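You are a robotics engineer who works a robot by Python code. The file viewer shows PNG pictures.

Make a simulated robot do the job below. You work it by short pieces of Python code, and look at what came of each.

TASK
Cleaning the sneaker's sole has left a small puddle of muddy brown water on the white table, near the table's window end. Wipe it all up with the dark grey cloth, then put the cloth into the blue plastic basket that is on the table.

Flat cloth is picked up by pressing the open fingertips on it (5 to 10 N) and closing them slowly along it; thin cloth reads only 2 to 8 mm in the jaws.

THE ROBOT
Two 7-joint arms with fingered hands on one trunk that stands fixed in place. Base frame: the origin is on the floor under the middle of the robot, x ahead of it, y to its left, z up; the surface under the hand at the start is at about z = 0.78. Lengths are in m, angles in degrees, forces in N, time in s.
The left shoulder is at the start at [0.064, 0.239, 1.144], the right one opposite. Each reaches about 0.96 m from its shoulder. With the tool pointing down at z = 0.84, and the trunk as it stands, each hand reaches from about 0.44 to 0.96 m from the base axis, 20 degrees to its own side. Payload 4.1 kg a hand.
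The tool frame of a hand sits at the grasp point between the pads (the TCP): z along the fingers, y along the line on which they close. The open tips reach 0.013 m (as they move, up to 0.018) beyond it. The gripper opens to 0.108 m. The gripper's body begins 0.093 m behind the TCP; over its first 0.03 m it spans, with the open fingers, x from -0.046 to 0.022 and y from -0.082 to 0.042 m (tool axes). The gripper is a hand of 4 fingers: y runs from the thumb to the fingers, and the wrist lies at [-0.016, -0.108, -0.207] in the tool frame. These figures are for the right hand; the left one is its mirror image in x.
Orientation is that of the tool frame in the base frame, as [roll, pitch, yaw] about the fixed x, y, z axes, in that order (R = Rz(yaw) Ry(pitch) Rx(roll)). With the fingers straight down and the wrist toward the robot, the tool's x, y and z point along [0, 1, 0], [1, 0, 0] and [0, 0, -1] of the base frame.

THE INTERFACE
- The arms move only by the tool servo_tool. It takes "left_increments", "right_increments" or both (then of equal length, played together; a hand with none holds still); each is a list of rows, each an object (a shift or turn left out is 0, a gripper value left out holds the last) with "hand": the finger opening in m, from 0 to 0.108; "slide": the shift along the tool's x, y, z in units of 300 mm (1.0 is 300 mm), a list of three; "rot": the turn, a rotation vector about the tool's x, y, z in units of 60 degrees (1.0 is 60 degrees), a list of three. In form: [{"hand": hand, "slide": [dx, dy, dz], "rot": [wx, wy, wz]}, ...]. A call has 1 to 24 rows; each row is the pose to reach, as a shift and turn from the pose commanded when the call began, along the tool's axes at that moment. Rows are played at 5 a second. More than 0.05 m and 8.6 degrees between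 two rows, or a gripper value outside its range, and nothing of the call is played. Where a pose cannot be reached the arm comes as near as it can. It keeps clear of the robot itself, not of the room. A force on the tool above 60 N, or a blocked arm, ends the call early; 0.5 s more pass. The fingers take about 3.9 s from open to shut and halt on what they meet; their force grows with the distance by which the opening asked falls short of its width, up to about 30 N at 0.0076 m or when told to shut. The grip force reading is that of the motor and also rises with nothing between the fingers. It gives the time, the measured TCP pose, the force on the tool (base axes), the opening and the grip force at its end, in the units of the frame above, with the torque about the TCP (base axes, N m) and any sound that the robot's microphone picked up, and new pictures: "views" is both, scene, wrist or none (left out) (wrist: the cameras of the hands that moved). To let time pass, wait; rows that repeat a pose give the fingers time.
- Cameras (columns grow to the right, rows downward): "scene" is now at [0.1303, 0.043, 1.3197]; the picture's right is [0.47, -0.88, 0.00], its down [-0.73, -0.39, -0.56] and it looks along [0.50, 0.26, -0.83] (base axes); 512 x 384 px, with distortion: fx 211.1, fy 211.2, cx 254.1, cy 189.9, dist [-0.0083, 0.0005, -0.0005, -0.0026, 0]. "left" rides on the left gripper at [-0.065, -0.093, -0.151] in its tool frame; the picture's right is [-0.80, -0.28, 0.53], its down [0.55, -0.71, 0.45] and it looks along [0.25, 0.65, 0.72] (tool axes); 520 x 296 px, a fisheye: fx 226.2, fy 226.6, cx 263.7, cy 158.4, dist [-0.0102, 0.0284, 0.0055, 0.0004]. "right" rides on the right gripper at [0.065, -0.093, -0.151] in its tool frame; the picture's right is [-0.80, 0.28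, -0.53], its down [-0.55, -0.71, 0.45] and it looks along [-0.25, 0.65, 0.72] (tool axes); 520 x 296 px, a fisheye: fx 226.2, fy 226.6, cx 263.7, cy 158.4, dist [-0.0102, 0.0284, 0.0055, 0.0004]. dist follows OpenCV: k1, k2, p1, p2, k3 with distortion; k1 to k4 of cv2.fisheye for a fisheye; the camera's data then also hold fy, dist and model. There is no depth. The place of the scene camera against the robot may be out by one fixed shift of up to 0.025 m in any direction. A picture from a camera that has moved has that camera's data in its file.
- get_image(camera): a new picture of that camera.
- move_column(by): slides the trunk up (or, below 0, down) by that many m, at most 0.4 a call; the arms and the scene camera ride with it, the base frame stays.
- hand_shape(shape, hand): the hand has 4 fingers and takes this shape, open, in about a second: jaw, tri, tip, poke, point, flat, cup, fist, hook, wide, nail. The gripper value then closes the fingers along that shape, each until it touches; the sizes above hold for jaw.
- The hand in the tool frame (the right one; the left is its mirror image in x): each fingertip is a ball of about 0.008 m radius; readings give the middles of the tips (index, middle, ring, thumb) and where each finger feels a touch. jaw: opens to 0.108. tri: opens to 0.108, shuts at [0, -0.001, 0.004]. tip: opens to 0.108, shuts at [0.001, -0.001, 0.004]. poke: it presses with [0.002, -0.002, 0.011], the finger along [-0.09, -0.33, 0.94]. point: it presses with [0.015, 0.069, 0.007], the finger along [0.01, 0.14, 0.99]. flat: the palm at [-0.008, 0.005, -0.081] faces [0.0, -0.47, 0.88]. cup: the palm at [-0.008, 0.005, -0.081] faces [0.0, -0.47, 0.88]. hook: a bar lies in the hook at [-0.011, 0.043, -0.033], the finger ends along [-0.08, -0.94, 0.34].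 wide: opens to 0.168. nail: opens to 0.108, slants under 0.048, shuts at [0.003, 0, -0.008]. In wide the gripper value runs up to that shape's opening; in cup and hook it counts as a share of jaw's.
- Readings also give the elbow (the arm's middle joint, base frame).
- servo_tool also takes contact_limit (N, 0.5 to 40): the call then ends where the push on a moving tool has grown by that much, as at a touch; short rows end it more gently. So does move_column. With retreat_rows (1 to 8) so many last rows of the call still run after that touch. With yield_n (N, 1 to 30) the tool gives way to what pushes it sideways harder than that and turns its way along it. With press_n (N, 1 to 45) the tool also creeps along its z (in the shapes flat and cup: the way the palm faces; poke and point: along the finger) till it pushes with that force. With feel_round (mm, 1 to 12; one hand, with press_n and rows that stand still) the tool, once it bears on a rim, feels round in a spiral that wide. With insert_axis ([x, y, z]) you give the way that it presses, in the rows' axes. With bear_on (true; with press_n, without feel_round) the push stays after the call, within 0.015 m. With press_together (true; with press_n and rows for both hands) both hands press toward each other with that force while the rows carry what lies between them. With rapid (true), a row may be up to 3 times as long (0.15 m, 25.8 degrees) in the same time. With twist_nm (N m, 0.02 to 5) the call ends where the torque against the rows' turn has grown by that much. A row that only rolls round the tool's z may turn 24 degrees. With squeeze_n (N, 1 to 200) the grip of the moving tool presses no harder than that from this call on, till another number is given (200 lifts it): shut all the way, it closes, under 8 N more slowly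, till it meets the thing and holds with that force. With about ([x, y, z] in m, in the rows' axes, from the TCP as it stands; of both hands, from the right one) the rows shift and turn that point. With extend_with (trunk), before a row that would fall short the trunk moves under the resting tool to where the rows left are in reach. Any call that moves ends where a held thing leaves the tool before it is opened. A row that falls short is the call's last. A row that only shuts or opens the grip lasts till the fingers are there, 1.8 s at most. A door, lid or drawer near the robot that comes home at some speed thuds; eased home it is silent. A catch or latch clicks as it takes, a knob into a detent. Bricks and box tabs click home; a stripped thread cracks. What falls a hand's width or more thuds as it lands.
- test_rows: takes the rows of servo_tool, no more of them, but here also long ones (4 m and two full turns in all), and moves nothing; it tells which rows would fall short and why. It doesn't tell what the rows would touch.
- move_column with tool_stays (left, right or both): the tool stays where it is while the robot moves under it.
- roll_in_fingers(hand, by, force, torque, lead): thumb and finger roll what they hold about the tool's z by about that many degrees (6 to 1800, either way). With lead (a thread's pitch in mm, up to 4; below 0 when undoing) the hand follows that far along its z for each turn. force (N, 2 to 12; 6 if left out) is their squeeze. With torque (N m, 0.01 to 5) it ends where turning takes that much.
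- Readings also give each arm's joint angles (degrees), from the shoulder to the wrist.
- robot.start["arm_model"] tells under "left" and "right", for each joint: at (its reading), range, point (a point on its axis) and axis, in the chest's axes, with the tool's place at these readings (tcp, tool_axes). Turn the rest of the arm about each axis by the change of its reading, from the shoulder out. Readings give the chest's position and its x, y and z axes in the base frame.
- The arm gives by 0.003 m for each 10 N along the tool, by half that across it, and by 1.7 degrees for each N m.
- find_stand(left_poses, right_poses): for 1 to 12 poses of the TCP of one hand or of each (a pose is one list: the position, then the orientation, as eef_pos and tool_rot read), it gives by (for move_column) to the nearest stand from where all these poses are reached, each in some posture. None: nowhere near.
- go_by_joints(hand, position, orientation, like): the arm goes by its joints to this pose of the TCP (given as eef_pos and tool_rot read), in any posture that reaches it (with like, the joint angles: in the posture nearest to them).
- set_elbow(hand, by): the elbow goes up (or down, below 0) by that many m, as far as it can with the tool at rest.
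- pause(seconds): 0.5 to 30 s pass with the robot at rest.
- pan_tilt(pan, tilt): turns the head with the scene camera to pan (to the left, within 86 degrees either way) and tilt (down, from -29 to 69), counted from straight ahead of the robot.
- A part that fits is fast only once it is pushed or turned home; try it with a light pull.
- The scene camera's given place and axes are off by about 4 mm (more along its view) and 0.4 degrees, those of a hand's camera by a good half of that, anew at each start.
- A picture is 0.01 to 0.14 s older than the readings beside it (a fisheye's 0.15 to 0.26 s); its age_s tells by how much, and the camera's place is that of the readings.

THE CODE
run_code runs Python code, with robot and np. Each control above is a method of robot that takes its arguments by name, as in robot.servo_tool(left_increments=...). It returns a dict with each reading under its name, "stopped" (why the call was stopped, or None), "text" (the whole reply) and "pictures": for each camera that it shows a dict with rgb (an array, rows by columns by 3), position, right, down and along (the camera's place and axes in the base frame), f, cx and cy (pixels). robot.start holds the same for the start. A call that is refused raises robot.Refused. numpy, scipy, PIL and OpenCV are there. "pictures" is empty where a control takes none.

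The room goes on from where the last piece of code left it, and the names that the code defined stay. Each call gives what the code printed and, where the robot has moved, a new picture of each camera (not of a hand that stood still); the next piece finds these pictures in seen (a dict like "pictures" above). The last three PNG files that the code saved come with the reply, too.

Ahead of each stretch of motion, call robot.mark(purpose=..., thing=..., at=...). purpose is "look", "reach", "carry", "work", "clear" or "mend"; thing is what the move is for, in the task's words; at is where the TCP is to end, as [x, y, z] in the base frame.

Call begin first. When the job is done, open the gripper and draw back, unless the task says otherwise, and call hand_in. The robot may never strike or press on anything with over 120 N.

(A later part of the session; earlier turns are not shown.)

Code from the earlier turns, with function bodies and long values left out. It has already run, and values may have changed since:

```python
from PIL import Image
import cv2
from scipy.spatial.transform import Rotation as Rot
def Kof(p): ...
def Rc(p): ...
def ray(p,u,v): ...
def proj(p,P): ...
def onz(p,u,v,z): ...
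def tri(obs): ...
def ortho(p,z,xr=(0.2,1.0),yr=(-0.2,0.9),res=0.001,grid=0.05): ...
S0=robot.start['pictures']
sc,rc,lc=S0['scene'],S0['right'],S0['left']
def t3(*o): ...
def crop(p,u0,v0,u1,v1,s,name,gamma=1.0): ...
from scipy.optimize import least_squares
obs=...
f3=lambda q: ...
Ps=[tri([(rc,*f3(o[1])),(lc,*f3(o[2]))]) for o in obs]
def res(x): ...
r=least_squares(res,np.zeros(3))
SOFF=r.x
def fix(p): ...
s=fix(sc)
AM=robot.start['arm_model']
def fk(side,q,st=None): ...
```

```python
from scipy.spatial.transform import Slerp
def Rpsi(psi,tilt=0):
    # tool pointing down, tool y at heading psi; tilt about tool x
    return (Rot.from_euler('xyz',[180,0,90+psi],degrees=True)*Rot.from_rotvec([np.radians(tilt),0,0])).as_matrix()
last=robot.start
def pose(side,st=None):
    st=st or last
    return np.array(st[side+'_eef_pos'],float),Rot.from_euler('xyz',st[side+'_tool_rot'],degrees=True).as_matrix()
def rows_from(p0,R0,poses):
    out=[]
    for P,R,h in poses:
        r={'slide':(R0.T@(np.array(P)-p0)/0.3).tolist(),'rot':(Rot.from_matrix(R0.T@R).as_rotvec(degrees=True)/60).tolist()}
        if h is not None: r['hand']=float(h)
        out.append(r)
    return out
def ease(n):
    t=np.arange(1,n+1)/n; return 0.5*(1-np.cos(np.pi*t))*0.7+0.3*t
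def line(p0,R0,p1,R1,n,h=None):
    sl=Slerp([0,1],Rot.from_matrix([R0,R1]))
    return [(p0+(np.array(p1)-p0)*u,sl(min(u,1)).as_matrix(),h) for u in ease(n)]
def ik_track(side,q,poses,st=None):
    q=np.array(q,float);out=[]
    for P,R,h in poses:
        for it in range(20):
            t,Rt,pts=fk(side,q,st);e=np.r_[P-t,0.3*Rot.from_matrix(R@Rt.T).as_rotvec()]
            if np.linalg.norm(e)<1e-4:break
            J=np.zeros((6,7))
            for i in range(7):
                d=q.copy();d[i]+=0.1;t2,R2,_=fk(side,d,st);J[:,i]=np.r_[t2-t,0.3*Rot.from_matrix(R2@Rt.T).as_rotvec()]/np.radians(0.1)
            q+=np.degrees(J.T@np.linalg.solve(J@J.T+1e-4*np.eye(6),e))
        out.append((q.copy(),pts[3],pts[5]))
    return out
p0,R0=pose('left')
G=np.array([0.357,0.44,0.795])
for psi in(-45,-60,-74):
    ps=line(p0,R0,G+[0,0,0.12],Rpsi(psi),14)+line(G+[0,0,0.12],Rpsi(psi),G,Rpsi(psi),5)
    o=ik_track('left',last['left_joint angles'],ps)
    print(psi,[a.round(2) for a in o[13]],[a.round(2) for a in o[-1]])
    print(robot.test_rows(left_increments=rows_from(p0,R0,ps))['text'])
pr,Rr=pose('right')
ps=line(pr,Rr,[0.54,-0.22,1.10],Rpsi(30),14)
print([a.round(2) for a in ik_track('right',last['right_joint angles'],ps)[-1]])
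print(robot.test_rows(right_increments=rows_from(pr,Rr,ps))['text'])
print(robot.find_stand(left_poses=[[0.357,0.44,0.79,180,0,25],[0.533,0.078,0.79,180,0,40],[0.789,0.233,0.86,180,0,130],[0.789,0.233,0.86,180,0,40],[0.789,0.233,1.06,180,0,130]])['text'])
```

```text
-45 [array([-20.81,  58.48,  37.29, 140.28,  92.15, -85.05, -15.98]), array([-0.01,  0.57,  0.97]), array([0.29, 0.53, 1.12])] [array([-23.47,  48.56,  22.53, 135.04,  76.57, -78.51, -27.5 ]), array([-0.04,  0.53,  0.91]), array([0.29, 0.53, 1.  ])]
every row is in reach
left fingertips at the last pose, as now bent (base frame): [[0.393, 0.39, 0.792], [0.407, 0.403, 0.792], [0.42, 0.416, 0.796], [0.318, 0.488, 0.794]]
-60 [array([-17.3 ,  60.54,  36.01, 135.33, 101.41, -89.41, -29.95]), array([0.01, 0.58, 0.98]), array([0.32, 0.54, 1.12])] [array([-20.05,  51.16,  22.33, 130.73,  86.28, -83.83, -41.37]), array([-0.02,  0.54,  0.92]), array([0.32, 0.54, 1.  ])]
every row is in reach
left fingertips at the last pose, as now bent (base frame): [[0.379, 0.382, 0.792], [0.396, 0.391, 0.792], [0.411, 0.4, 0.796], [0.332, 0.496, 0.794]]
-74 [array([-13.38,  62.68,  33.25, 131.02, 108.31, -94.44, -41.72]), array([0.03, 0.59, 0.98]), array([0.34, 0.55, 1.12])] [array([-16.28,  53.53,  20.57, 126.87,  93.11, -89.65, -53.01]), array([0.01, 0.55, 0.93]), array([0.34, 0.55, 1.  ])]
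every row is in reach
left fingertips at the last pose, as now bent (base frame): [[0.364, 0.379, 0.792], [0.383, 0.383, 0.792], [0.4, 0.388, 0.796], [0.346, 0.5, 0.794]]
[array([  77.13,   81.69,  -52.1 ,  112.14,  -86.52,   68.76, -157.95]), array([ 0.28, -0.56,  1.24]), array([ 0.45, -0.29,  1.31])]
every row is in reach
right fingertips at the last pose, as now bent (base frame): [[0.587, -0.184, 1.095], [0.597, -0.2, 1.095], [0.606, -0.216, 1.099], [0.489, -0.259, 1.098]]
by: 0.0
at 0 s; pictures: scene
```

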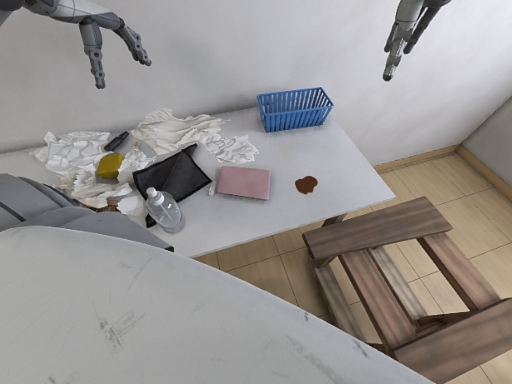

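```python
PUD=np.array([0.533,0.078,0.795]);BAS=np.array([0.789,0.233,0.86])
for by in (0.1,0.15,0.2):
    st=dict(robot.start);st['chest position']=list(np.array(st['chest position'])+[0,0,by])
    for mode in ('stay','ride'):
        a=p0+[0,0,by]
        segs=[('stay',line(a,R0,p0,R0,8))] if mode=='stay' else []
        b=p0 if mode=='stay' else a
        Rg=Rpsi(-65)
        segs+=[('pre',line(b,R0,G+[0,0,0.1],Rg,12)),('grasp',line(G+[0,0,0.1],Rg,G,Rg,4)),('lift',line(G,Rg,G+[0.03,0,0.2],Rg,6)),
           ('over',line(G+[0.03,0,0.2],Rg,PUD+[0,0,0.18],Rpsi(-45),10)),('wipe',line(PUD+[0,0,0.18],Rpsi(-45),PUD,Rpsi(-45),6)),
           ('up',line(PUD,Rpsi(-45),BAS+[0,0,0.2],Rpsi(40),14)),('in',line(BAS+[0,0,0.2],Rpsi(40),BAS,Rpsi(40),6))]
        q=robot.start['left_joint angles'];print('by',by,mode)
        for n,ps in segs:
            o=ik_track('left',q,ps,st);q=o[-1][0];print('  ',n,q.round(0),o[-1][1].round(2),o[-1][2].round(2))
```

```text
by 0.1 stay
   stay [-19.  66.  36. 135.  69. -83.  24.] [0.01 0.59 1.11] [0.31 0.55 1.27]
   pre [-22.  59.  19. 129.  92. -78. -46.] [-0.01  0.57  1.06] [0.33 0.54 1.1 ]
   grasp [-20.  52.   8. 121.  83. -73. -55.] [-0.02  0.54  1.02] [0.33 0.54 1.  ]
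   lift [-15.  67.  27. 130. 102. -83. -37.] [0.03 0.6  1.11] [0.36 0.54 1.2 ]
   over [ 37.  36. -39. 132.  44. -88.  28.] [0.32 0.42 1.01] [0.47 0.17 1.18]
   wipe [ 23.  32. -48. 116.  28. -67.  18.] [0.24 0.41 0.94] [0.47 0.17 1.  ]
   up [  60.   23.  -28.   77.   12. -106.   67.] [0.43 0.31 1.1 ] [0.7  0.18 1.27]
   in [ 47.  19. -35.  66.   6. -86.  74.] [0.38 0.3  1.02] [0.7  0.18 1.07]
by 0.1 ride
   pre [-20.  55.  21. 129.  90. -83. -46.] [-0.01  0.56  1.04] [0.33 0.54 1.1 ]
   grasp [-19.  48.  11. 121.  81. -77. -55.] [-0.02  0.53  1.  ] [0.33 0.54 1.  ]
   lift [-12.  63.  27. 130. 101. -88. -36.] [0.04 0.59 1.08] [0.36 0.54 1.2 ]
   over [ 35.  34. -37. 132.  43. -90.  26.] [0.32 0.41 1.  ] [0.47 0.17 1.18]
   wipe [ 21.  31. -46. 116.  28. -68.  16.] [0.23 0.4  0.94] [0.47 0.17 1.  ]
   up [  59.   21.  -25.   76.    9. -107.   65.] [0.43 0.3  1.09] [0.7  0.18 1.27]
   in [ 47.  17. -32.  65.   4. -86.  72.] [0.38 0.29 1.01] [0.7  0.18 1.07]
by 0.15 stay
   stay [-21.  61.  30. 134.  62. -79.  22.] [-0.01  0.58  1.13] [0.31 0.55 1.27]
   pre [-22.  59.  12. 125.  88. -72. -50.] [-0.02  0.57  1.11] [0.33 0.54 1.1 ]
   grasp [-19.  52.   2. 115.  81. -67. -59.] [-0.01  0.54  1.06] [0.33 0.54 1.  ]
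   lift [-17.  66.  20. 128.  97. -77. -41.] [0.02 0.59 1.15] [0.36 0.54 1.2 ]
   over [ 30.  32. -39. 128.  37. -86.  22.] [0.29 0.41 1.02] [0.47 0.17 1.18]
   wipe [ 18.  28. -47. 109.  25. -62.  12.] [0.21 0.39 0.97] [0.47 0.17 1.  ]
   up [  55.   17.  -23.   74.    3. -102.   63.] [0.42 0.28 1.11] [0.7  0.18 1.27]
   in [ 45.  13. -30.  58.  -2. -79.  72.] [0.37 0.27 1.05] [0.7  0.18 1.07]
by 0.15 ride
   pre [-20.  52.  15. 125.  85. -79. -50.] [-0.02  0.55  1.08] [0.33 0.54 1.1 ]
   grasp [-19.  46.   6. 115.  78. -74. -60.] [-0.01  0.52  1.04] [0.33 0.54 1.  ]
   lift [-14.  60.  22. 128.  95. -84. -40.] [0.03 0.58 1.11] [0.36 0.54 1.2 ]
   over [ 28.  28. -36. 128.  36. -89.  18.] [0.28 0.39 1.  ] [0.47 0.17 1.18]
   wipe [ 16.  25. -43. 109.  25. -65.   8.] [0.2  0.38 0.96] [0.47 0.17 1.  ]
   up [  54.   15.  -19.   73.   -1. -102.   60.] [0.41 0.27 1.11] [0.7  0.18 1.27]
   in [ 44.  11. -26.  57.  -5. -78.  70.] [0.37 0.26 1.04] [0.7  0.18 1.07]
by 0.2 stay
   stay [-21.  57.  24. 133.  56. -75.  19.] [-0.02  0.57  1.16] [0.31 0.55 1.27]
   pre [-21.  58.   4. 121.  85. -66. -54.] [-0.01  0.56  1.15] [0.33 0.54 1.1 ]
   grasp [-17.  51.  -5. 108.  80. -62. -64.] [-0.    0.53  1.11] [0.33 0.54 1.  ]
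   lift [-18.  65.  12. 126.  94. -71. -45.] [0.02 0.59 1.19] [0.36 0.54 1.2 ]
   over [ 24.  28. -38. 124.  32. -82.  15.] [0.25 0.39 1.04] [0.47 0.17 1.18]
   wipe [ 15.  24. -45. 102.  24. -57.   6.] [0.19 0.37 1.  ] [0.47 0.17 1.  ]
   up [ 51.  12. -18.  71.  -5. -96.  60.] [0.4  0.26 1.13] [0.7  0.18 1.27]
   in [ 44.   9. -25.  48.  -8. -70.  71.] [0.37 0.24 1.09] [0.7  0.18 1.07]
by 0.2 ride
   pre [-20.  50.   9. 121.  82. -75. -55.] [-0.02  0.53  1.11] [0.33 0.54 1.1 ]
   grasp [-17.  44.   2. 108.  76. -70. -66.] [-0.01  0.5   1.07] [0.33 0.54 1.  ]
   lift [-15.  57.  16. 126.  90. -81. -45.] [0.02 0.57 1.15] [0.36 0.54 1.2 ]
   over [ 22.  23. -34. 124.  30. -86.  11.] [0.24 0.36 1.02] [0.47 0.17 1.18]
   wipe [ 13.  20. -40. 101.  23. -60.   1.] [0.18 0.35 0.99] [0.47 0.17 1.  ]
   up [ 51.   9. -13.  70.  -9. -96.  57.] [0.4  0.25 1.13] [0.7  0.18 1.27]
   in [ 44.   6. -20.  47. -12. -69.  69.] [0.36 0.23 1.09] [0.7  0.18 1.07]
at 0 s; pictures: none, as the robot has not moved
```

```python
def show(r,side='left'):
    global last
    last=r
    print('stopped:',r['stopped'])
    print('\n'.join(l for l in r['text'].split('\n') if not l.startswith('right_') and not l.startswith('chest axes')))
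robot.mark(purpose='reach',thing='dark grey cloth',at=G.tolist())
show(robot.move_column(by=0.2,tool_stays='left'))
p0,R0=pose('left')
Rg=Rpsi(-68)
if last['stopped'] is None:
    ps=line(p0,R0,G+[0,0,0.085],Rg,13)
    show(robot.servo_tool(left_increments=rows_from(p0,R0,ps)))
```

```text
stopped: None
time_s: 3.7
left_eef_pos: [0.4143, 0.5304, 1.0619]
left_tool_rot: [-179.9, 0.1, 90.2]
left_force: [0.0, 0.3, -0.2]
left_wrist_torque: [0.01, 0.01, -0.02]
left_opening: 0.1076
left_grip_force: 0.1
left_shape: jaw
left_fingertips: [[-0.0082, 0.0608, 0.0036], [0.0104, 0.0624, 0.0044], [0.0277, 0.0622, -0.0004], [0.0074, -0.0616, 0.0017]]
left_joint angles: [-22.0, 56.7, 25.0, 133.3, 55.7, -75.3, 19.1]
left_elbow: [-0.0196, 0.561, 1.152]
trunk travel left (down, up): [-0.85, 0.09]
chest position: [0.0038, 0.0017, 1.3408]
head pan, tilt: [28.0, 55.7]
stopped: None
time_s: 7.2
left_eef_pos: [0.356, 0.4416, 0.8824]
left_tool_rot: [-179.9, -0.1, 21.9]
left_force: [0.4, -0.5, -0.5]
left_wrist_torque: [0.0, 0.03, 0.02]
left_opening: 0.1076
left_grip_force: 0.0
left_shape: jaw
left_fingertips: [[-0.0082, 0.0608, 0.0036], [0.0104, 0.0624, 0.0044], [0.0277, 0.0622, -0.0004], [0.0074, -0.0616, 0.0017]]
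left_joint angles: [-20.8, 57.2, 3.4, 119.1, 85.6, -67.3, -58.4]
left_elbow: [-0.0105, 0.5573, 1.1503]
left joints allow a turn about the tool's z of: [170.0, -160.0]
trunk travel left (down, up): [-0.85, 0.09]
chest position: [0.0049, 0.0019, 1.3427]
head pan, tilt: [28.0, 55.7]
at 7 s; pictures: scene, right, left
```

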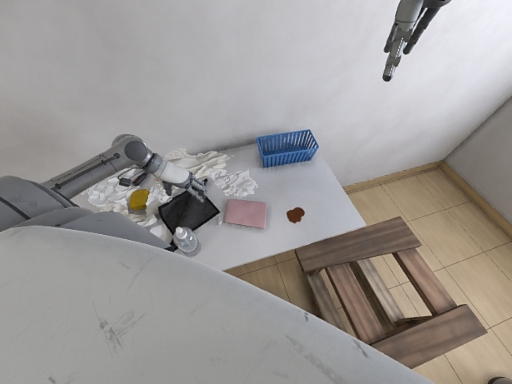

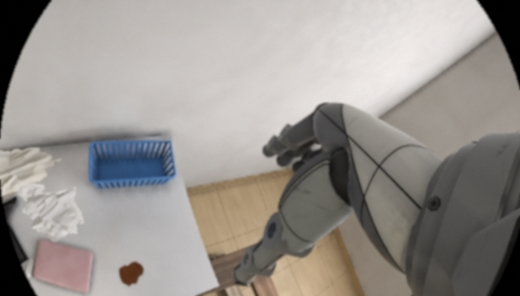

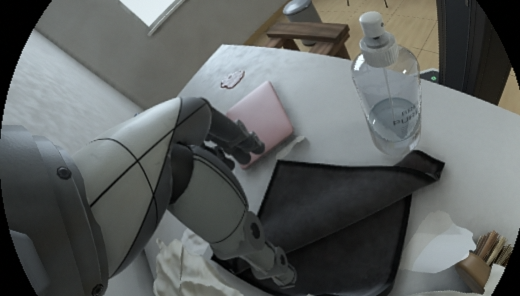

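```python
L1=seen['left'];S1=seen['scene'];R1=seen['right']
def overlay(p,pts,name,s=3,gamma=0.7):
    a=((p['rgb']/255.)**gamma*255).astype(np.uint8);a=cv2.resize(a,None,fx=s,fy=s,interpolation=cv2.INTER_CUBIC)
    if len(pts):
        for u,v in proj(p,np.array(pts)): cv2.circle(a,(int((u+.5)*s),int((v+.5)*s)),5,(255,0,0),2)
    Image.fromarray(a).save(name)
tips=[G+Rg@np.array(t) for t in last['left_fingertips']]
overlay(L1,tips+[G],'l1.png')
Image.fromarray(ortho(L1,0.788,(0.1,0.65),(0.2,0.65),0.0006)).save('o3.png')
print(tri([(L1,371,17),(s,150.5,190.5)]),tri([(L1,277.5,160.5),(s,211,180.3),(lc,434,194)]))
```

```text
(array([0.2347, 0.3457, 0.9441]), [0.0032, 0.0032]) (array([0.4012, 0.3389, 0.7872]), [0.0019, 0.002, 0.0004])
at 7 s; pictures: l1.png, o3.png
```

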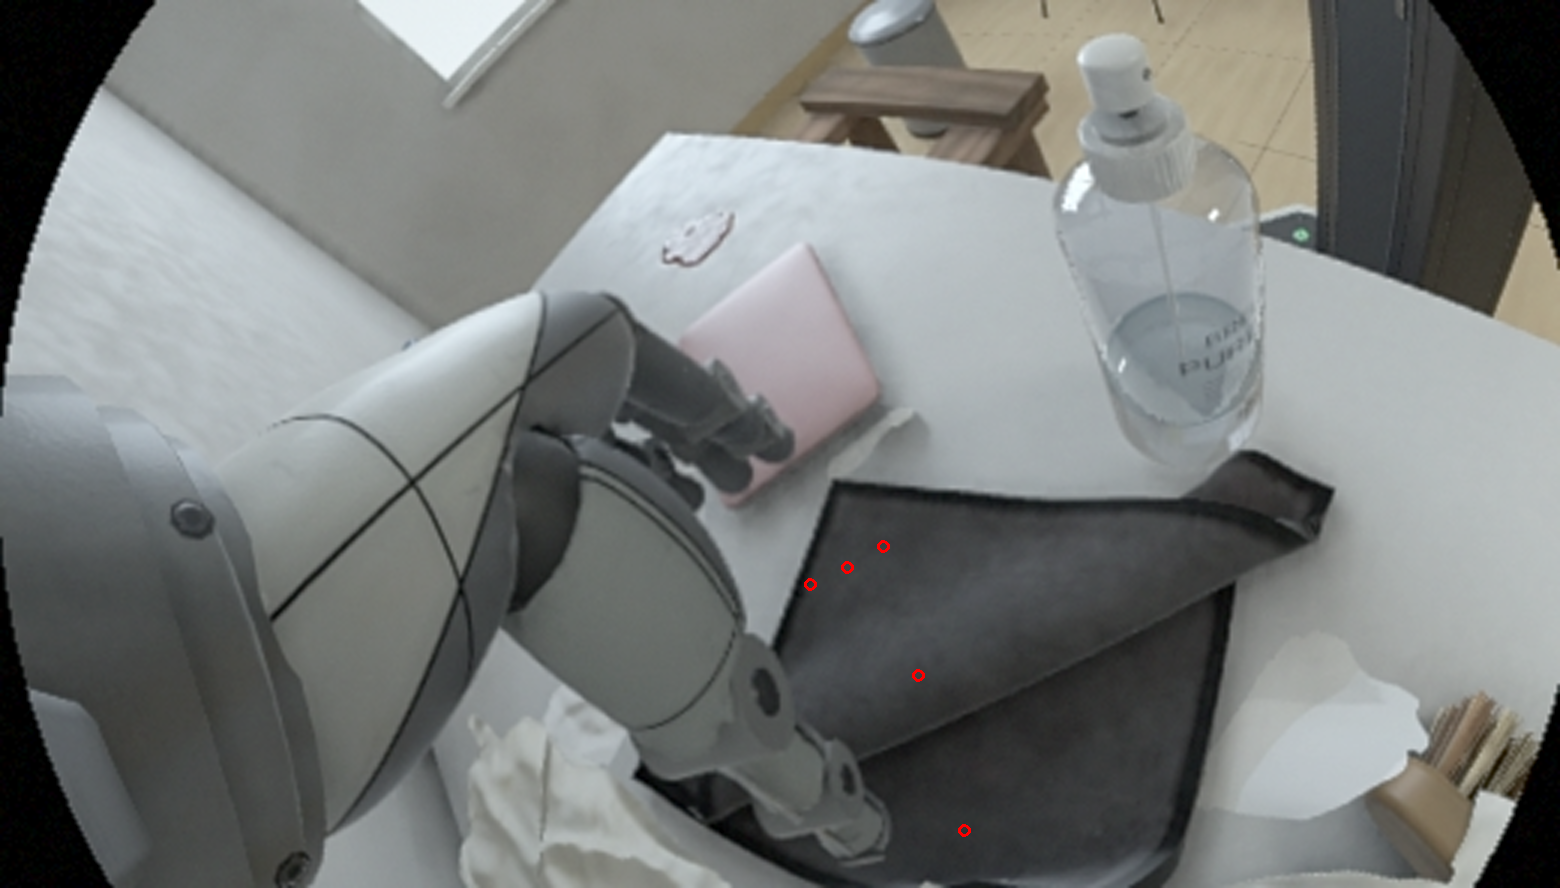

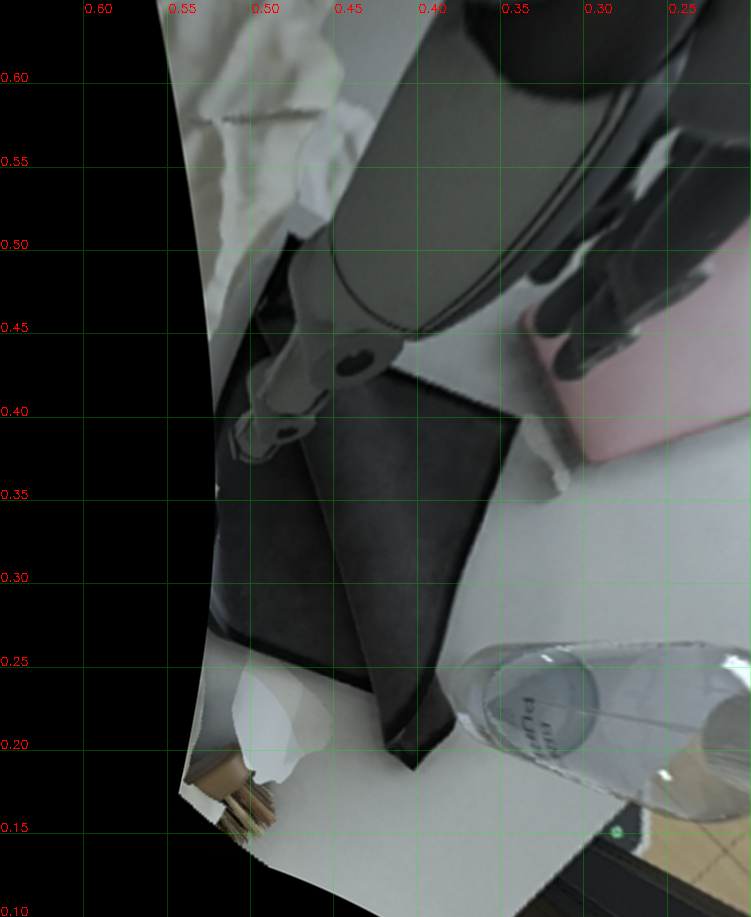

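```python
G=np.array([0.351,0.438,0.797])
robot.mark(purpose='reach',thing='dark grey cloth',at=G.tolist())
p0,R0=pose('left')
show(robot.servo_tool(left_increments=rows_from(p0,R0,line(p0,R0,G+[0,0,0.008],Rg,6))))
r=robot.servo_tool(left_increments=[{'hand':0.108}]*5,press_n=7);show(r)
```

```text
stopped: None
time_s: 8.8
left_eef_pos: [0.3506, 0.4374, 0.8038]
left_tool_rot: [180.0, -0.1, 21.9]
left_force: [0.9, -0.7, -0.3]
left_wrist_torque: [-0.01, 0.01, 0.01]
left_opening: 0.1076
left_grip_force: 0.1
left_shape: jaw
left_fingertips: [[-0.0082, 0.0608, 0.0036], [0.0104, 0.0624, 0.0044], [0.0277, 0.0622, -0.0004], [0.0074, -0.0616, 0.0017]]
left_joint angles: [-18.5, 51.8, -3.6, 110.3, 81.4, -63.6, -65.6]
left_elbow: [-0.0071, 0.5357, 1.1132]
left joints allow a turn about the tool's z of: [220.0, -110.0]
trunk travel left (down, up): [-0.85, 0.09]
chest position: [0.005, 0.0019, 1.3428]
head pan, tilt: [28.0, 55.7]
stopped: None
time_s: 10.3
left_eef_pos: [0.3501, 0.4378, 0.7929]
left_tool_rot: [179.8, -0.2, 21.9]
left_force: [0.2, -0.4, 1.6]
left_mean force: [0.26, 0.23, 0.48]
left_wrist_torque: [-0.12, -0.08, 0.03]
left_opening: 0.1075
left_grip_force: 0.0
left_shape: jaw
left_fingertips: [[-0.0082, 0.0608, 0.0036], [0.0104, 0.0624, 0.0044], [0.0277, 0.0622, -0.0004], [0.0074, -0.0616, 0.0017]]
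left_joint angles: [-18.0, 51.0, -4.4, 108.7, 81.2, -63.1, -66.9]
left_elbow: [-0.0052, 0.5311, 1.1089]
left joints allow a turn about the tool's z of: [220.0, -110.0]
trunk travel left (down, up): [-0.85, 0.09]
chest position: [0.0047, 0.0016, 1.3428]
head pan, tilt: [28.0, 55.7]
at 10 s; pictures: scene, left
```

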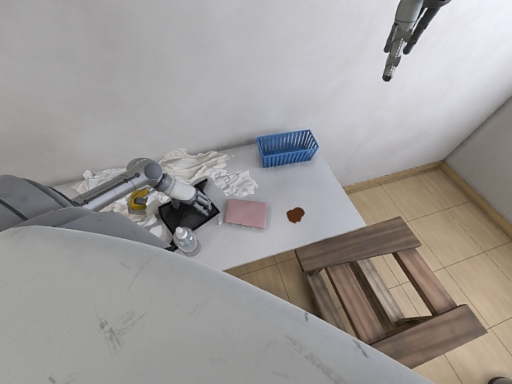

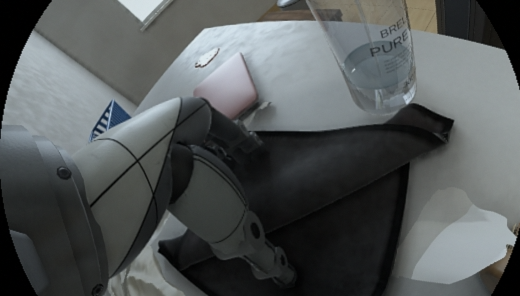

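```python
tl=[-1.2/60,0,0]
rows=[{'hand':0.108,'rot':tl}]*3+[{'hand':float(h),'rot':tl} for h in np.linspace(0.108,0,20)[1:]]+[{'hand':0.0,'rot':tl}]*2
show(robot.servo_tool(left_increments=rows,press_n=7))
```

```text
stopped: None
time_s: 20.2
left_eef_pos: [0.3523, 0.4364, 0.7931]
left_tool_rot: [178.5, 0.0, 22.0]
left_force: [1.0, 0.0, 6.4]
left_mean force: [0.11, -0.16, 6.35]
left_wrist_torque: [-0.09, 0.01, 0.07]
left_opening: 0.0109
left_grip_force: 29.9
left_shape: jaw
left_fingertips: [[-0.0099, 0.0125, 0.0024], [0.01, 0.0114, 0.0015], [0.0267, 0.0094, 0.0008], [-0.0021, -0.0049, 0.0002]]
left_joint angles: [-17.9, 50.9, -4.0, 107.7, 83.2, -63.1, -68.5]
left_elbow: [-0.004, 0.533, 1.1074]
left joints allow a turn about the tool's z of: [220.0, -110.0]
trunk travel left (down, up): [-0.85, 0.09]
chest position: [0.0046, 0.0014, 1.3428]
head pan, tilt: [28.0, 55.7]
at 20 s; pictures: scene, left
```

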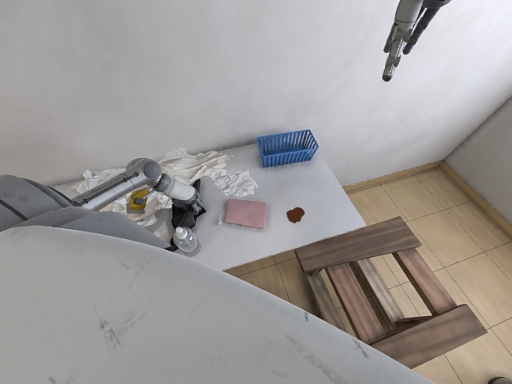

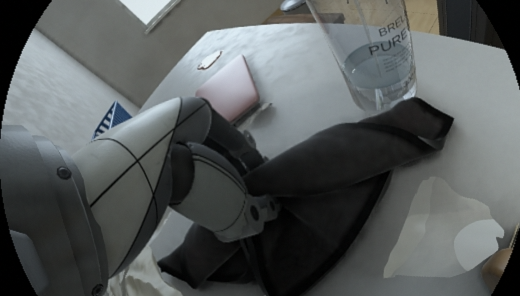

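```python
def bez(ctrl,Ra,Rb,n,h=None,e=ease):
    from math import comb
    C=np.array(ctrl,float);k=len(C)-1;ts=np.linspace(0,1,400)
    P=sum(comb(k,i)*(ts**i*(1-ts)**(k-i))[:,None]*C[i] for i in range(k+1))
    L=np.r_[0,np.cumsum(np.linalg.norm(np.diff(P,axis=0),axis=1))];L/=L[-1]
    sl=Slerp([0,1],Rot.from_matrix([Ra,Rb]))
    return [(np.array([np.interp(u,L,P[:,j]) for j in range(3)]),sl(min(u,1)).as_matrix(),h) for u in e(n)]
p0,R0=pose('left')
T=np.array([0.43,0.40,0.99])
robot.mark(purpose='carry',thing='dark grey cloth',at=T.tolist())
ps=bez([p0,p0+[0.01,0.005,0.08],p0+[0.03,0.01,0.18],T],R0,Rpsi(-64),11)
show(robot.servo_tool(left_increments=rows_from(p0,R0,ps)))
def snap():
    return {c:robot.get_image(camera=c)['pictures'][c] for c in ('scene','left','right')}
V=snap()
crop(V['scene'],110,110,330,270,6,'c1.png',0.8);overlay(V['left'],[],'l1.png');crop(V['right'],0,120,260,296,5,'c2.png',0.8)
```

```text
stopped: None
time_s: 23.3
left_eef_pos: [0.4287, 0.4, 0.9855]
left_tool_rot: [-179.8, 0.2, 26.1]
left_force: [-0.7, -0.5, 0.5]
left_wrist_torque: [0.02, -0.02, 0.03]
left_opening: 0.0047
left_grip_force: 30.2
left_shape: jaw
left_fingertips: [[-0.011, 0.0127, 0.0041], [0.0099, 0.0109, 0.0029], [0.0277, 0.0057, 0.0007], [-0.0018, -0.0039, 0.0014]]
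left_joint angles: [-8.5, 63.2, 3.2, 126.2, 86.7, -70.7, -37.0]
left_elbow: [0.057, 0.5814, 1.1693]
left joints allow a turn about the tool's z of: [180.0, -120.0]
trunk travel left (down, up): [-0.85, 0.09]
chest position: [0.0044, 0.0021, 1.3419]
head pan, tilt: [28.0, 55.7]
at 24 s; pictures: scene, left, c1.png, l1.png, c2.png
```

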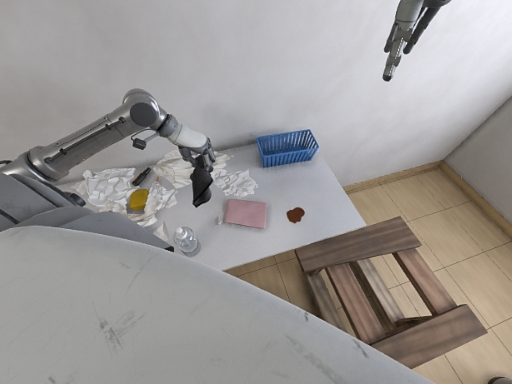

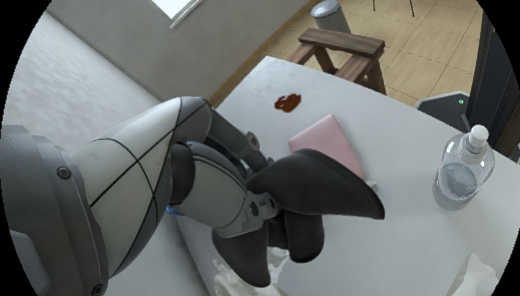

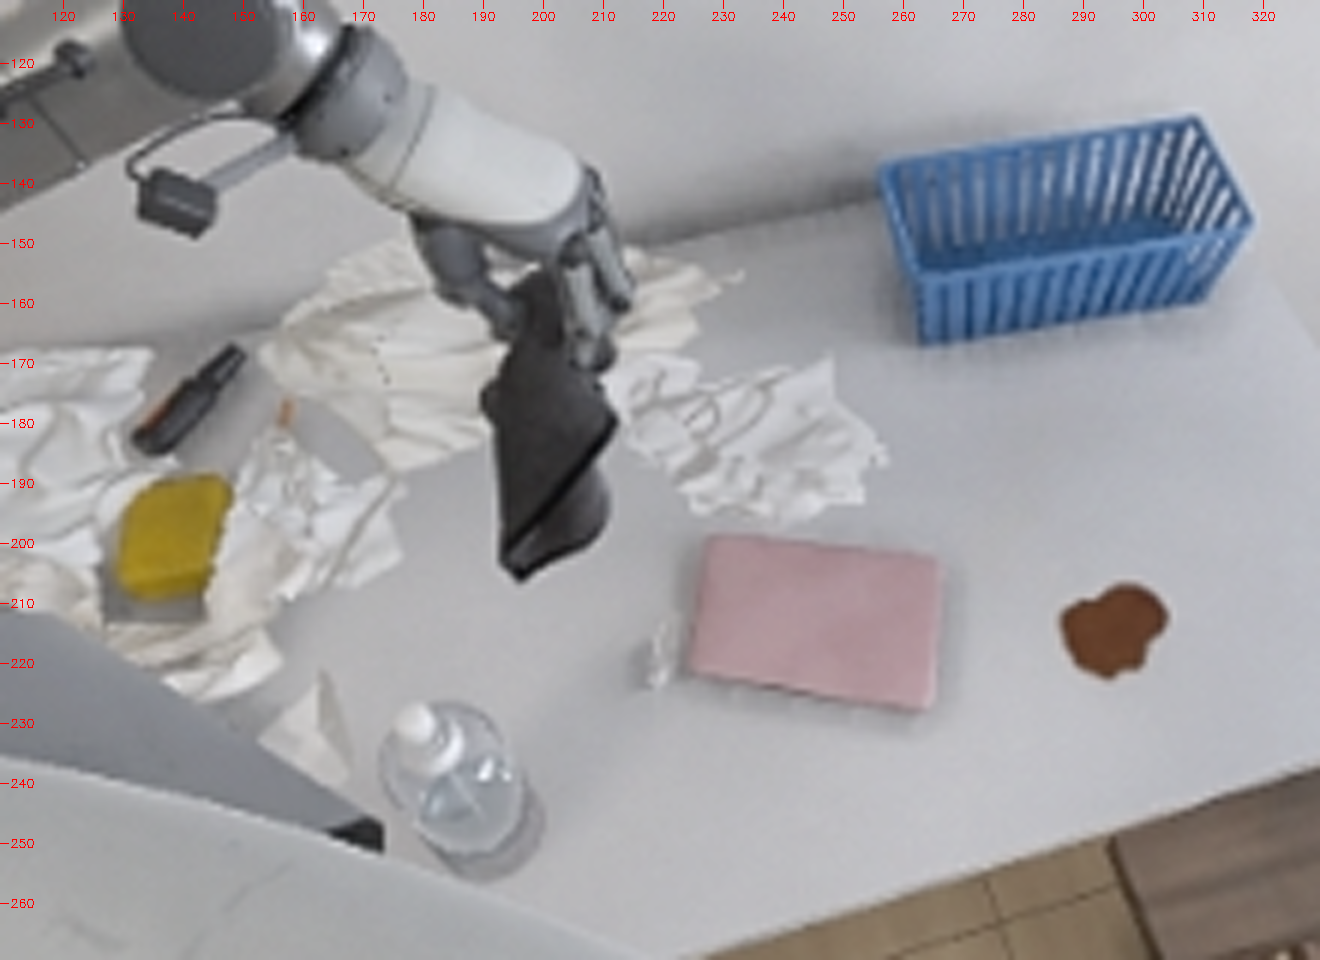

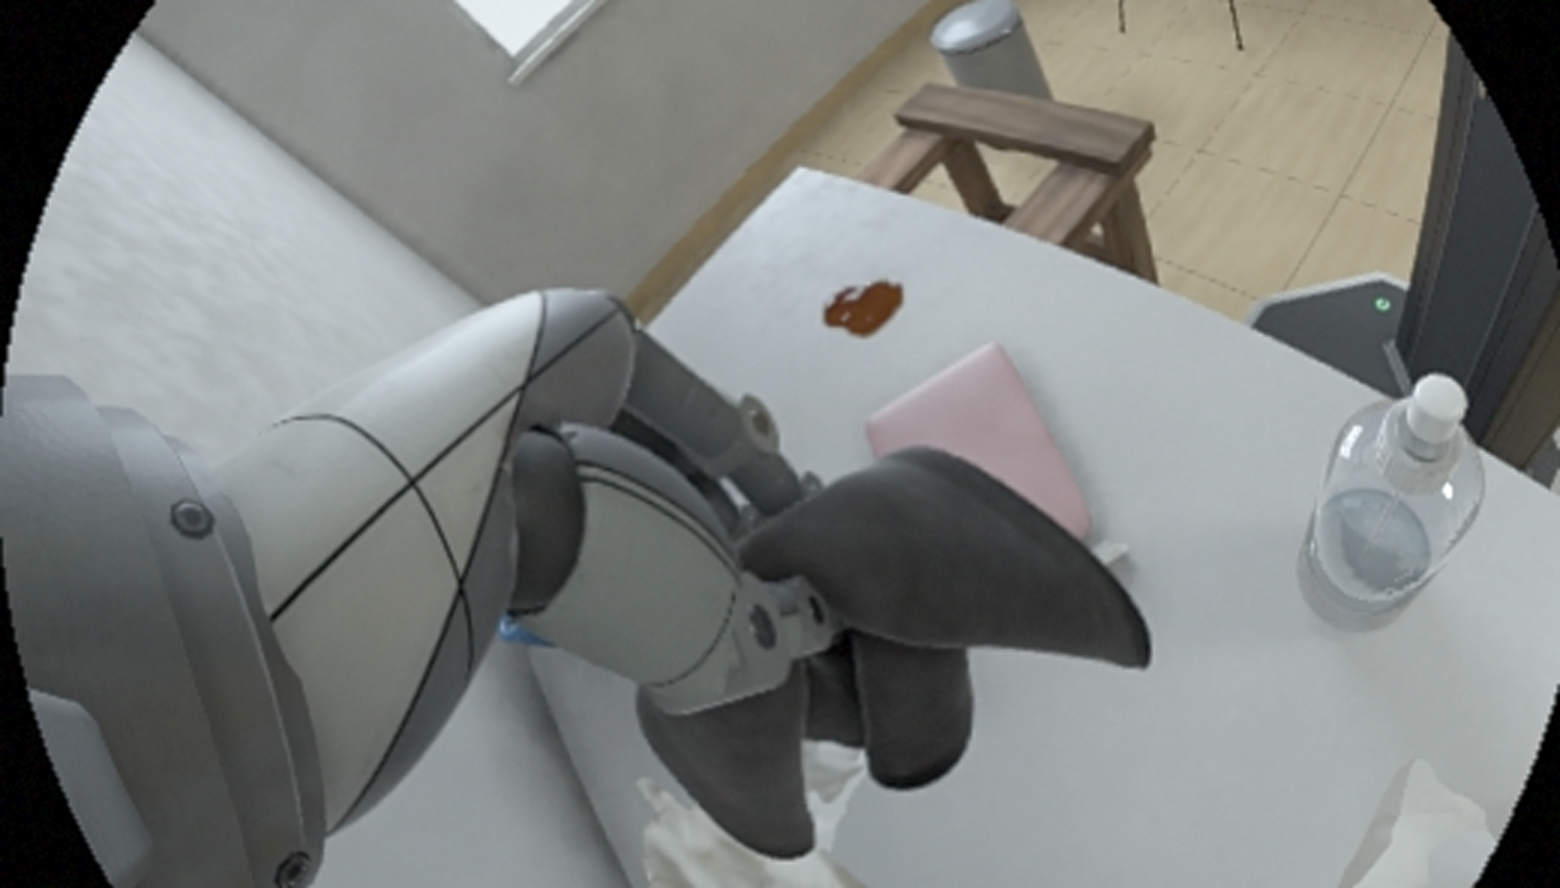

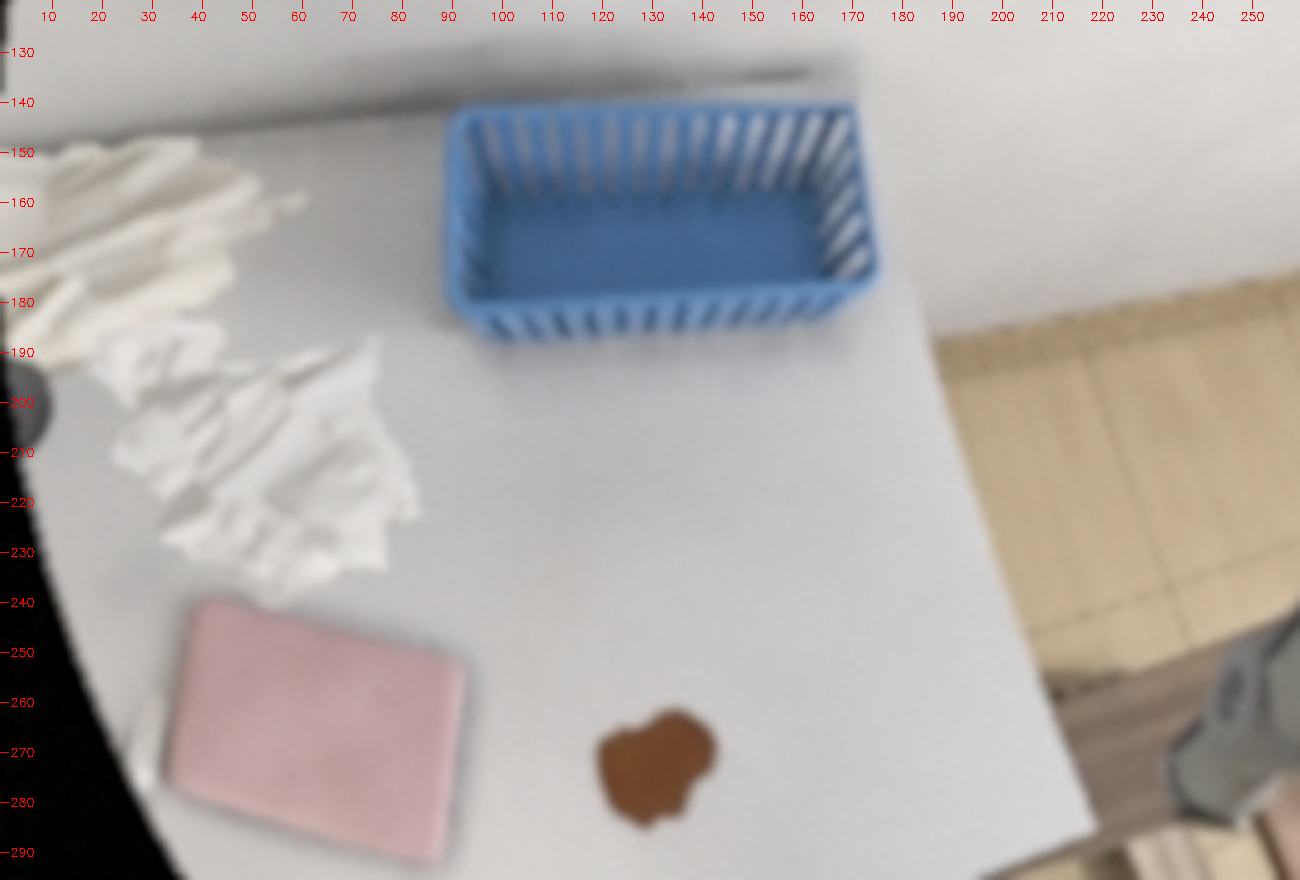

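```python
p0,R0=pose('left');s2=fix(V['scene']);l2=V['left'];r2=V['right']
X,e=tri([(s2,196,205.5),(l2,382,222)]);print(X,e,R0.T@(X-p0))
X,e=tri([(s2,212,179),(l2,308,150)]);print(X,e,R0.T@(X-p0))
for uv in [(265,285),(303,262)]:
    o,d=ray(l2,*uv)
    for t in (0.22,0.25,0.28,0.31,0.34):
        X=o+t*d;print(uv,t,(R0.T@(X-p0)).round(3),proj(s2,X).round(0),proj(r2,X).round(0))
def brown(p,z=0.779,box=(0.42,0.72,-0.08,0.2)):
    a=p['rgb'].astype(int);m=(a[...,0]-a[...,2]>35)&(a[...,0]<160)&(a[...,1]<110)
    P=np.array([onz(p,u,v,z) for v,u in zip(*np.nonzero(m))])
    P=P[(P[:,0]>box[0])&(P[:,0]<box[1])&(P[:,1]>box[2])&(P[:,1]<box[3])&(P[:,0]+P[:,1]>0.49)]
    return P
for p in (s2,l2,r2,lc,rc):
    P=brown(p);print(len(P),P.mean(0).round(3),P.min(0).round(3),P.max(0).round(3))
for psi in (-64,-45,-20):
    a=line(p0,R0,PUD+[0,0,0.16],Rpsi(psi),10)+line(PUD+[0,0,0.16],Rpsi(psi),PUD,Rpsi(psi),5)
    o=ik_track('left',last['left_joint angles'],a,last)
    print(psi,[x.round(2) for x in o[9]],[x.round(2) for x in o[-1]])
```

```text
[0.3502 0.3947 0.8645] [0.0045, 0.0045] [-0.07240403 -0.02935224  0.12135667]
[0.4074 0.3454 0.9746] [0.0084, 0.0084] [-0.04311036  0.03969993  0.01091204]
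(265, 285) 0.22 [ 0.046 -0.054  0.035] [[189. 164.]] [[-33. 198.]]
(265, 285) 0.25 [ 0.061 -0.049  0.06 ] [[193. 166.]] [[-22. 196.]]
(265, 285) 0.28 [ 0.076 -0.043  0.085] [[197. 167.]] [[-12. 194.]]
(265, 285) 0.31 [ 0.091 -0.038  0.111] [[200. 169.]] [[ -4. 192.]]
(265, 285) 0.34 [ 0.106 -0.033  0.136] [[203. 170.]] [[  5. 190.]]
(303, 262) 0.22 [ 0.008 -0.045  0.05 ] [[190. 175.]] [[-31. 218.]]
(303, 262) 0.25 [ 0.018 -0.038  0.078] [[194. 178.]] [[-20. 218.]]
(303, 262) 0.28 [ 0.028 -0.032  0.105] [[198. 181.]] [[-10. 217.]]
(303, 262) 0.31 [ 0.038 -0.025  0.133] [[202. 183.]] [[ -2. 216.]]
(303, 262) 0.34 [ 0.048 -0.019  0.16 ] [[206. 185.]] [[  7. 215.]]
159 [0.532 0.078 0.779] [0.501 0.052 0.779] [0.565 0.108 0.779]
222 [0.529 0.076 0.779] [0.5   0.053 0.779] [0.564 0.1   0.779]
357 [0.533 0.077 0.779] [0.5   0.051 0.779] [0.568 0.108 0.779]
346 [0.531 0.073 0.779] [0.498 0.046 0.779] [0.567 0.103 0.779]
746 [0.532 0.079 0.779] [0.498 0.051 0.779] [0.568 0.111 0.779]
-64 [array([ 25.45,  30.86, -37.12, 119.78,  47.56, -77.22,  -4.74]), array([0.26, 0.4 , 1.05]), array([0.5 , 0.18, 1.16])] [array([ 18.43,  25.8 , -43.05, 100.12,  42.12, -58.99, -18.02]), array([0.22, 0.38, 1.01]), array([0.5 , 0.18, 1.  ])]
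-45 [array([ 21.47,  26.46, -37.9 , 122.38,  30.12, -80.79,  12.77]), array([0.24, 0.38, 1.03]), array([0.47, 0.17, 1.16])] [array([ 13.8 ,  22.66, -43.12, 101.96,  23.41, -58.36,   4.11]), array([0.19, 0.36, 1.  ]), array([0.47, 0.17, 1.  ])]
-20 [array([ 18.45,  19.06, -40.12, 122.13,   8.57, -89.25,  32.89]), array([0.22, 0.34, 1.  ]), array([0.44, 0.13, 1.16])] [array([ 10.47,  17.77, -44.71, 100.94,   0.74, -63.  ,  32.86]), array([0.17, 0.33, 0.98]), array([0.44, 0.13, 1.  ])]
at 24 s; pictures: none, as the robot has not moved
```

```python
def swivel(side,q,by,st):
    q=np.array(q,float);P,R,pts=fk(side,q,st);z=pts[3][2]
    for zt in np.linspace(z,z+by,8)[1:]:
        for it in range(10):
            t,Rt,pp=fk(side,q,st);e=np.r_[P-t,0.3*Rot.from_matrix(R@Rt.T).as_rotvec(),zt-pp[3][2]]
            J=np.zeros((7,7))
            for i in range(7):
                d=q.copy();d[i]+=0.1;t2,R2,p2=fk(side,d,st);J[:,i]=np.r_[t2-t,0.3*Rot.from_matrix(R2@Rt.T).as_rotvec(),p2[3][2]-pp[3][2]]/np.radians(0.1)
            q+=np.degrees(J.T@np.linalg.solve(J@J.T+1e-5*np.eye(7),e))
    return q
psiw=-42;Rw=Rpsi(psiw);ds=-Rw[:,1];dx=Rw[:,0];PC=np.array([0.533,0.079,0])
def W(s_,x_,z): return PC+ds*s_+dx*x_+[0,0,z]
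for by in (0.08,0.12,0.16):
    q=swivel('left',last['left_joint angles'],by,last);print(by,q.round(0))
    for n,ps in [('over',line(p0,R0,W(-0.18,0,0.92),Rw,12)),('land',line(W(-0.18,0,0.92),Rw,W(-0.06,0,0.8),Rw,5)),('end',line(W(-0.06,0,0.8),Rw,W(0.06,0,0.8),Rw,4)),('bas',line(W(0.06,0,0.8),Rw,BAS+[0,0,0.17],Rpsi(40),12)),('in',line(BAS+[0,0,0.17],Rpsi(40),BAS,Rpsi(40),4))]:
        o=ik_track('left',q,ps,last);q=o[-1][0];print('  ',n,q.round(0),o[-1][1].round(2),o[-1][2].round(2))
print(last['right_eef_pos'])
```

```text
0.08 [ -8.  77.  -7. 126.  92. -55. -37.]
   over [ 41.  14. -48.  87.  30. -66.  17.] [0.35 0.28 1.07] [0.6  0.04 1.13]
   land [ 24.  22. -51.  94.  22. -55.  15.] [0.25 0.35 1.02] [0.51 0.12 1.01]
   end [ 10.  33. -49. 111.  20. -55.  16.] [0.16 0.43 1.02] [0.42 0.2  1.01]
   bas [ 49.  15. -24.  71.  -0. -94.  65.] [0.4  0.28 1.12] [0.7  0.18 1.24]
   in [ 44.  11. -30.  50.  -4. -71.  74.] [0.37 0.26 1.09] [0.7  0.18 1.07]
0.12 [ -5.  84. -13. 126.  95. -48. -37.]
   over [ 43.  16. -50.  87.  31. -64.  20.] [0.36 0.28 1.08] [0.6  0.04 1.13]
   land [ 25.  23. -53.  94.  23. -54.  18.] [0.26 0.35 1.02] [0.51 0.12 1.01]
   end [ 12.  35. -52. 111.  20. -53.  19.] [0.17 0.44 1.03] [0.42 0.2  1.01]
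   bas [ 49.  17. -26.  71.   2. -94.  67.] [0.4  0.29 1.13] [0.7  0.18 1.24]
   in [ 44.  13. -33.  51.  -1. -71.  76.] [0.37 0.27 1.09] [0.7  0.18 1.07]
0.16 [  0.  90. -23. 127.  99. -40. -39.]
   over [ 44.  17. -53.  87.  33. -63.  22.] [0.37 0.29 1.09] [0.6  0.04 1.13]
   land [ 27.  25. -56.  94.  23. -52.  21.] [0.27 0.36 1.03] [0.51 0.12 1.01]
   end [ 14.  37. -55. 111.  19. -52.  22.] [0.18 0.45 1.04] [0.42 0.2  1.01]
   bas [ 50.  19. -29.  72.   5. -94.  69.] [0.4  0.3  1.13] [0.7  0.18 1.24]
   in [ 45.  14. -36.  51.   1. -72.  77.] [0.37 0.27 1.1 ] [0.7  0.18 1.07]
[0.6296, 0.0165, 1.3152]
at 24 s; pictures: none, as the robot has not moved
```

```python
BT=np.array([0.235,0.348,0.945])
def segd(a,b,p):
    t=np.clip((p-a)@(b-a)/((b-a)@(b-a)),0,1);return np.linalg.norm(a+t*(b-a)-p)
def clr(o):
    d=[];e=[]
    for q,_,_ in o:
        t,R,pts=fk('left',q,last)
        d.append(min(segd(pts[i],pts[i+1],BT) for i in range(1,6)))
        e.append(min(segd(pts[i],pts[i+1],np.array(x)) for i in range(3,6) for x in ([0.568,0.01,1.305],[0.69,0.026,1.303])))
    return round(min(d),3),round(min(e),3)
for M,ps_ in (([0.51,0.23,0.975],-56),([0.55,0.15,0.97],-52),(W(-0.18,0,0.93),-42)):
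    M=np.array(M);o=ik_track('left',last['left_joint angles'],line(p0,R0,M,Rpsi(ps_),10),last);print(M,o[-1][1].round(2),clr(o))
    q=swivel('left',o[-1][0],0.11,last)
    for n,ps in [('over',line(M,Rpsi(ps_),W(-0.18,0,0.92),Rw,8)),('land',line(W(-0.18,0,0.92),Rw,W(-0.06,0,0.8),Rw,5)),('end',line(W(-0.06,0,0.8),Rw,W(0.06,0,0.8),Rw,4)),('bas',line(W(0.06,0,0.8),Rw,BAS+[0,0,0.17],Rpsi(40),12)),('in',line(BAS+[0,0,0.17],Rpsi(40),BAS,Rpsi(40),4))]:
        o=ik_track('left',q,ps,last);q=o[-1][0];print('  ',n,q.round(0),o[-1][1].round(2),clr(o))
```

```text
[0.51  0.23  0.975] [0.18 0.5  1.09] (np.float64(0.191), np.float64(0.347))
   over [ 46.  19. -56.  87.  34. -61.  25.] [0.37 0.3  1.1 ] (np.float64(0.195), np.float64(0.183))
   land [ 28.  27. -59.  94.  23. -51.  25.] [0.28 0.37 1.04] (np.float64(0.105), np.float64(0.199))
   end [ 16.  39. -58. 111.  18. -50.  26.] [0.19 0.45 1.05] (np.float64(0.073), np.float64(0.333))
   bas [ 51.  21. -32.  73.   8. -94.  72.] [0.4  0.31 1.14] (np.float64(0.075), np.float64(0.164))
   in [ 45.  15. -39.  52.   4. -72.  79.] [0.38 0.28 1.1 ] (np.float64(0.219), np.float64(0.178))
[0.55 0.15 0.97] [0.24 0.44 1.06] (np.float64(0.146), np.float64(0.275))
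   over [ 48.  21. -60.  88.  35. -58.  29.] [0.38 0.31 1.12] (np.float64(0.218), np.float64(0.182))
   land [ 31.  29. -63.  94.  23. -49.  29.] [0.29 0.38 1.05] (np.float64(0.123), np.float64(0.199))
   end [ 19.  42. -62. 111.  17. -48.  31.] [0.21 0.46 1.06] (np.float64(0.088), np.float64(0.333))
   bas [ 52.  24. -37.  74.  13. -94.  75.] [0.4  0.32 1.15] (np.float64(0.091), np.float64(0.164))
   in [ 46.  17. -44.  53.   8. -72.  82.] [0.38 0.29 1.11] (np.float64(0.223), np.float64(0.178))
[ 0.66676607 -0.04144351  0.93      ] [0.34 0.26 1.06] (np.float64(0.121), np.float64(0.174))
   over [ 57.  27. -74.  89.  39. -50.  40.] [0.41 0.33 1.17] (np.float64(0.284), np.float64(0.174))
   land [ 39.  34. -77.  94.  22. -43.  44.] [0.33 0.4  1.1 ] (np.float64(0.174), np.float64(0.199))
   end [ 28.  47. -76. 110.  12. -43.  46.] [0.25 0.48 1.1 ] (np.float64(0.128), np.float64(0.333))
   bas [ 56.  31. -51.  77.  25. -92.  85.] [0.41 0.36 1.19] (np.float64(0.133), np.float64(0.164))
   in [ 50.  23. -58.  56.  18. -71.  90.] [0.39 0.32 1.13] (np.float64(0.244), np.float64(0.178))
at 24 s; pictures: none, as the robot has not moved
```

```python
p0,R0=pose('left');T=W(-0.18,0,0.935)
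robot.mark(purpose='carry',thing='dark grey cloth to the puddle',at=T.tolist())
ps=bez([p0,(p0+T)/2+[0,0,0.05],T],R0,Rw,17)
print(clr(ik_track('left',last['left_joint angles'],ps,last)))
show(robot.servo_tool(left_increments=rows_from(p0,R0,ps)))
if last['stopped'] is None: show(robot.set_elbow(hand='left',by=0.15))
V=snap()
crop(V['scene'],220,110,420,270,6,'c1.png',0.8);overlay(V['left'],[],'l1.png');crop(V['right'],0,120,260,296,5,'c2.png',0.8)
```

```text
(np.float64(0.135), np.float64(0.167))
stopped: None
time_s: 28.6
left_eef_pos: [0.6667, -0.0415, 0.9358]
left_tool_rot: [-180.0, -0.2, 47.4]
left_force: [0.4, 0.0, 0.6]
left_wrist_torque: [0.02, 0.02, 0.01]
left_opening: 0.0034
left_grip_force: 30.0
left_shape: jaw
left_fingertips: [[-0.0117, 0.0113, 0.0038], [0.0117, 0.0111, 0.0037], [0.0277, 0.0057, 0.0007], [-0.0022, -0.0029, 0.0008]]
left_joint angles: [40.3, 12.3, -43.8, 89.0, 28.6, -69.8, 14.8]
left_elbow: [0.347, 0.2677, 1.0684]
left joints allow a turn about the tool's z of: [90.0, -80.0]
trunk travel left (down, up): [-0.85, 0.09]
chest position: [0.0064, 0.0006, 1.3431]
head pan, tilt: [28.0, 55.7]
stopped: None
time_s: 30.1
left_eef_pos: [0.6662, -0.0426, 0.9347]
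left_tool_rot: [-180.0, -0.2, 47.6]
left_force: [-0.2, 0.3, -0.8]
left_wrist_torque: [0.02, -0.02, -0.05]
left_opening: 0.0034
left_grip_force: 29.6
left_shape: jaw
left_fingertips: [[-0.0117, 0.0113, 0.0038], [0.0117, 0.0111, 0.0037], [0.0277, 0.0057, 0.0007], [-0.0022, -0.0029, 0.0008]]
left_joint angles: [64.3, 30.3, -83.8, 92.0, 40.2, -46.0, 49.3]
left_elbow: [0.4359, 0.3366, 1.2148]
trunk travel left (down, up): [-0.85, 0.09]
chest position: [0.0075, -0.0006, 1.3413]
head pan, tilt: [28.0, 55.7]
at 31 s; pictures: scene, left, c1.png, l1.png, c2.png
```

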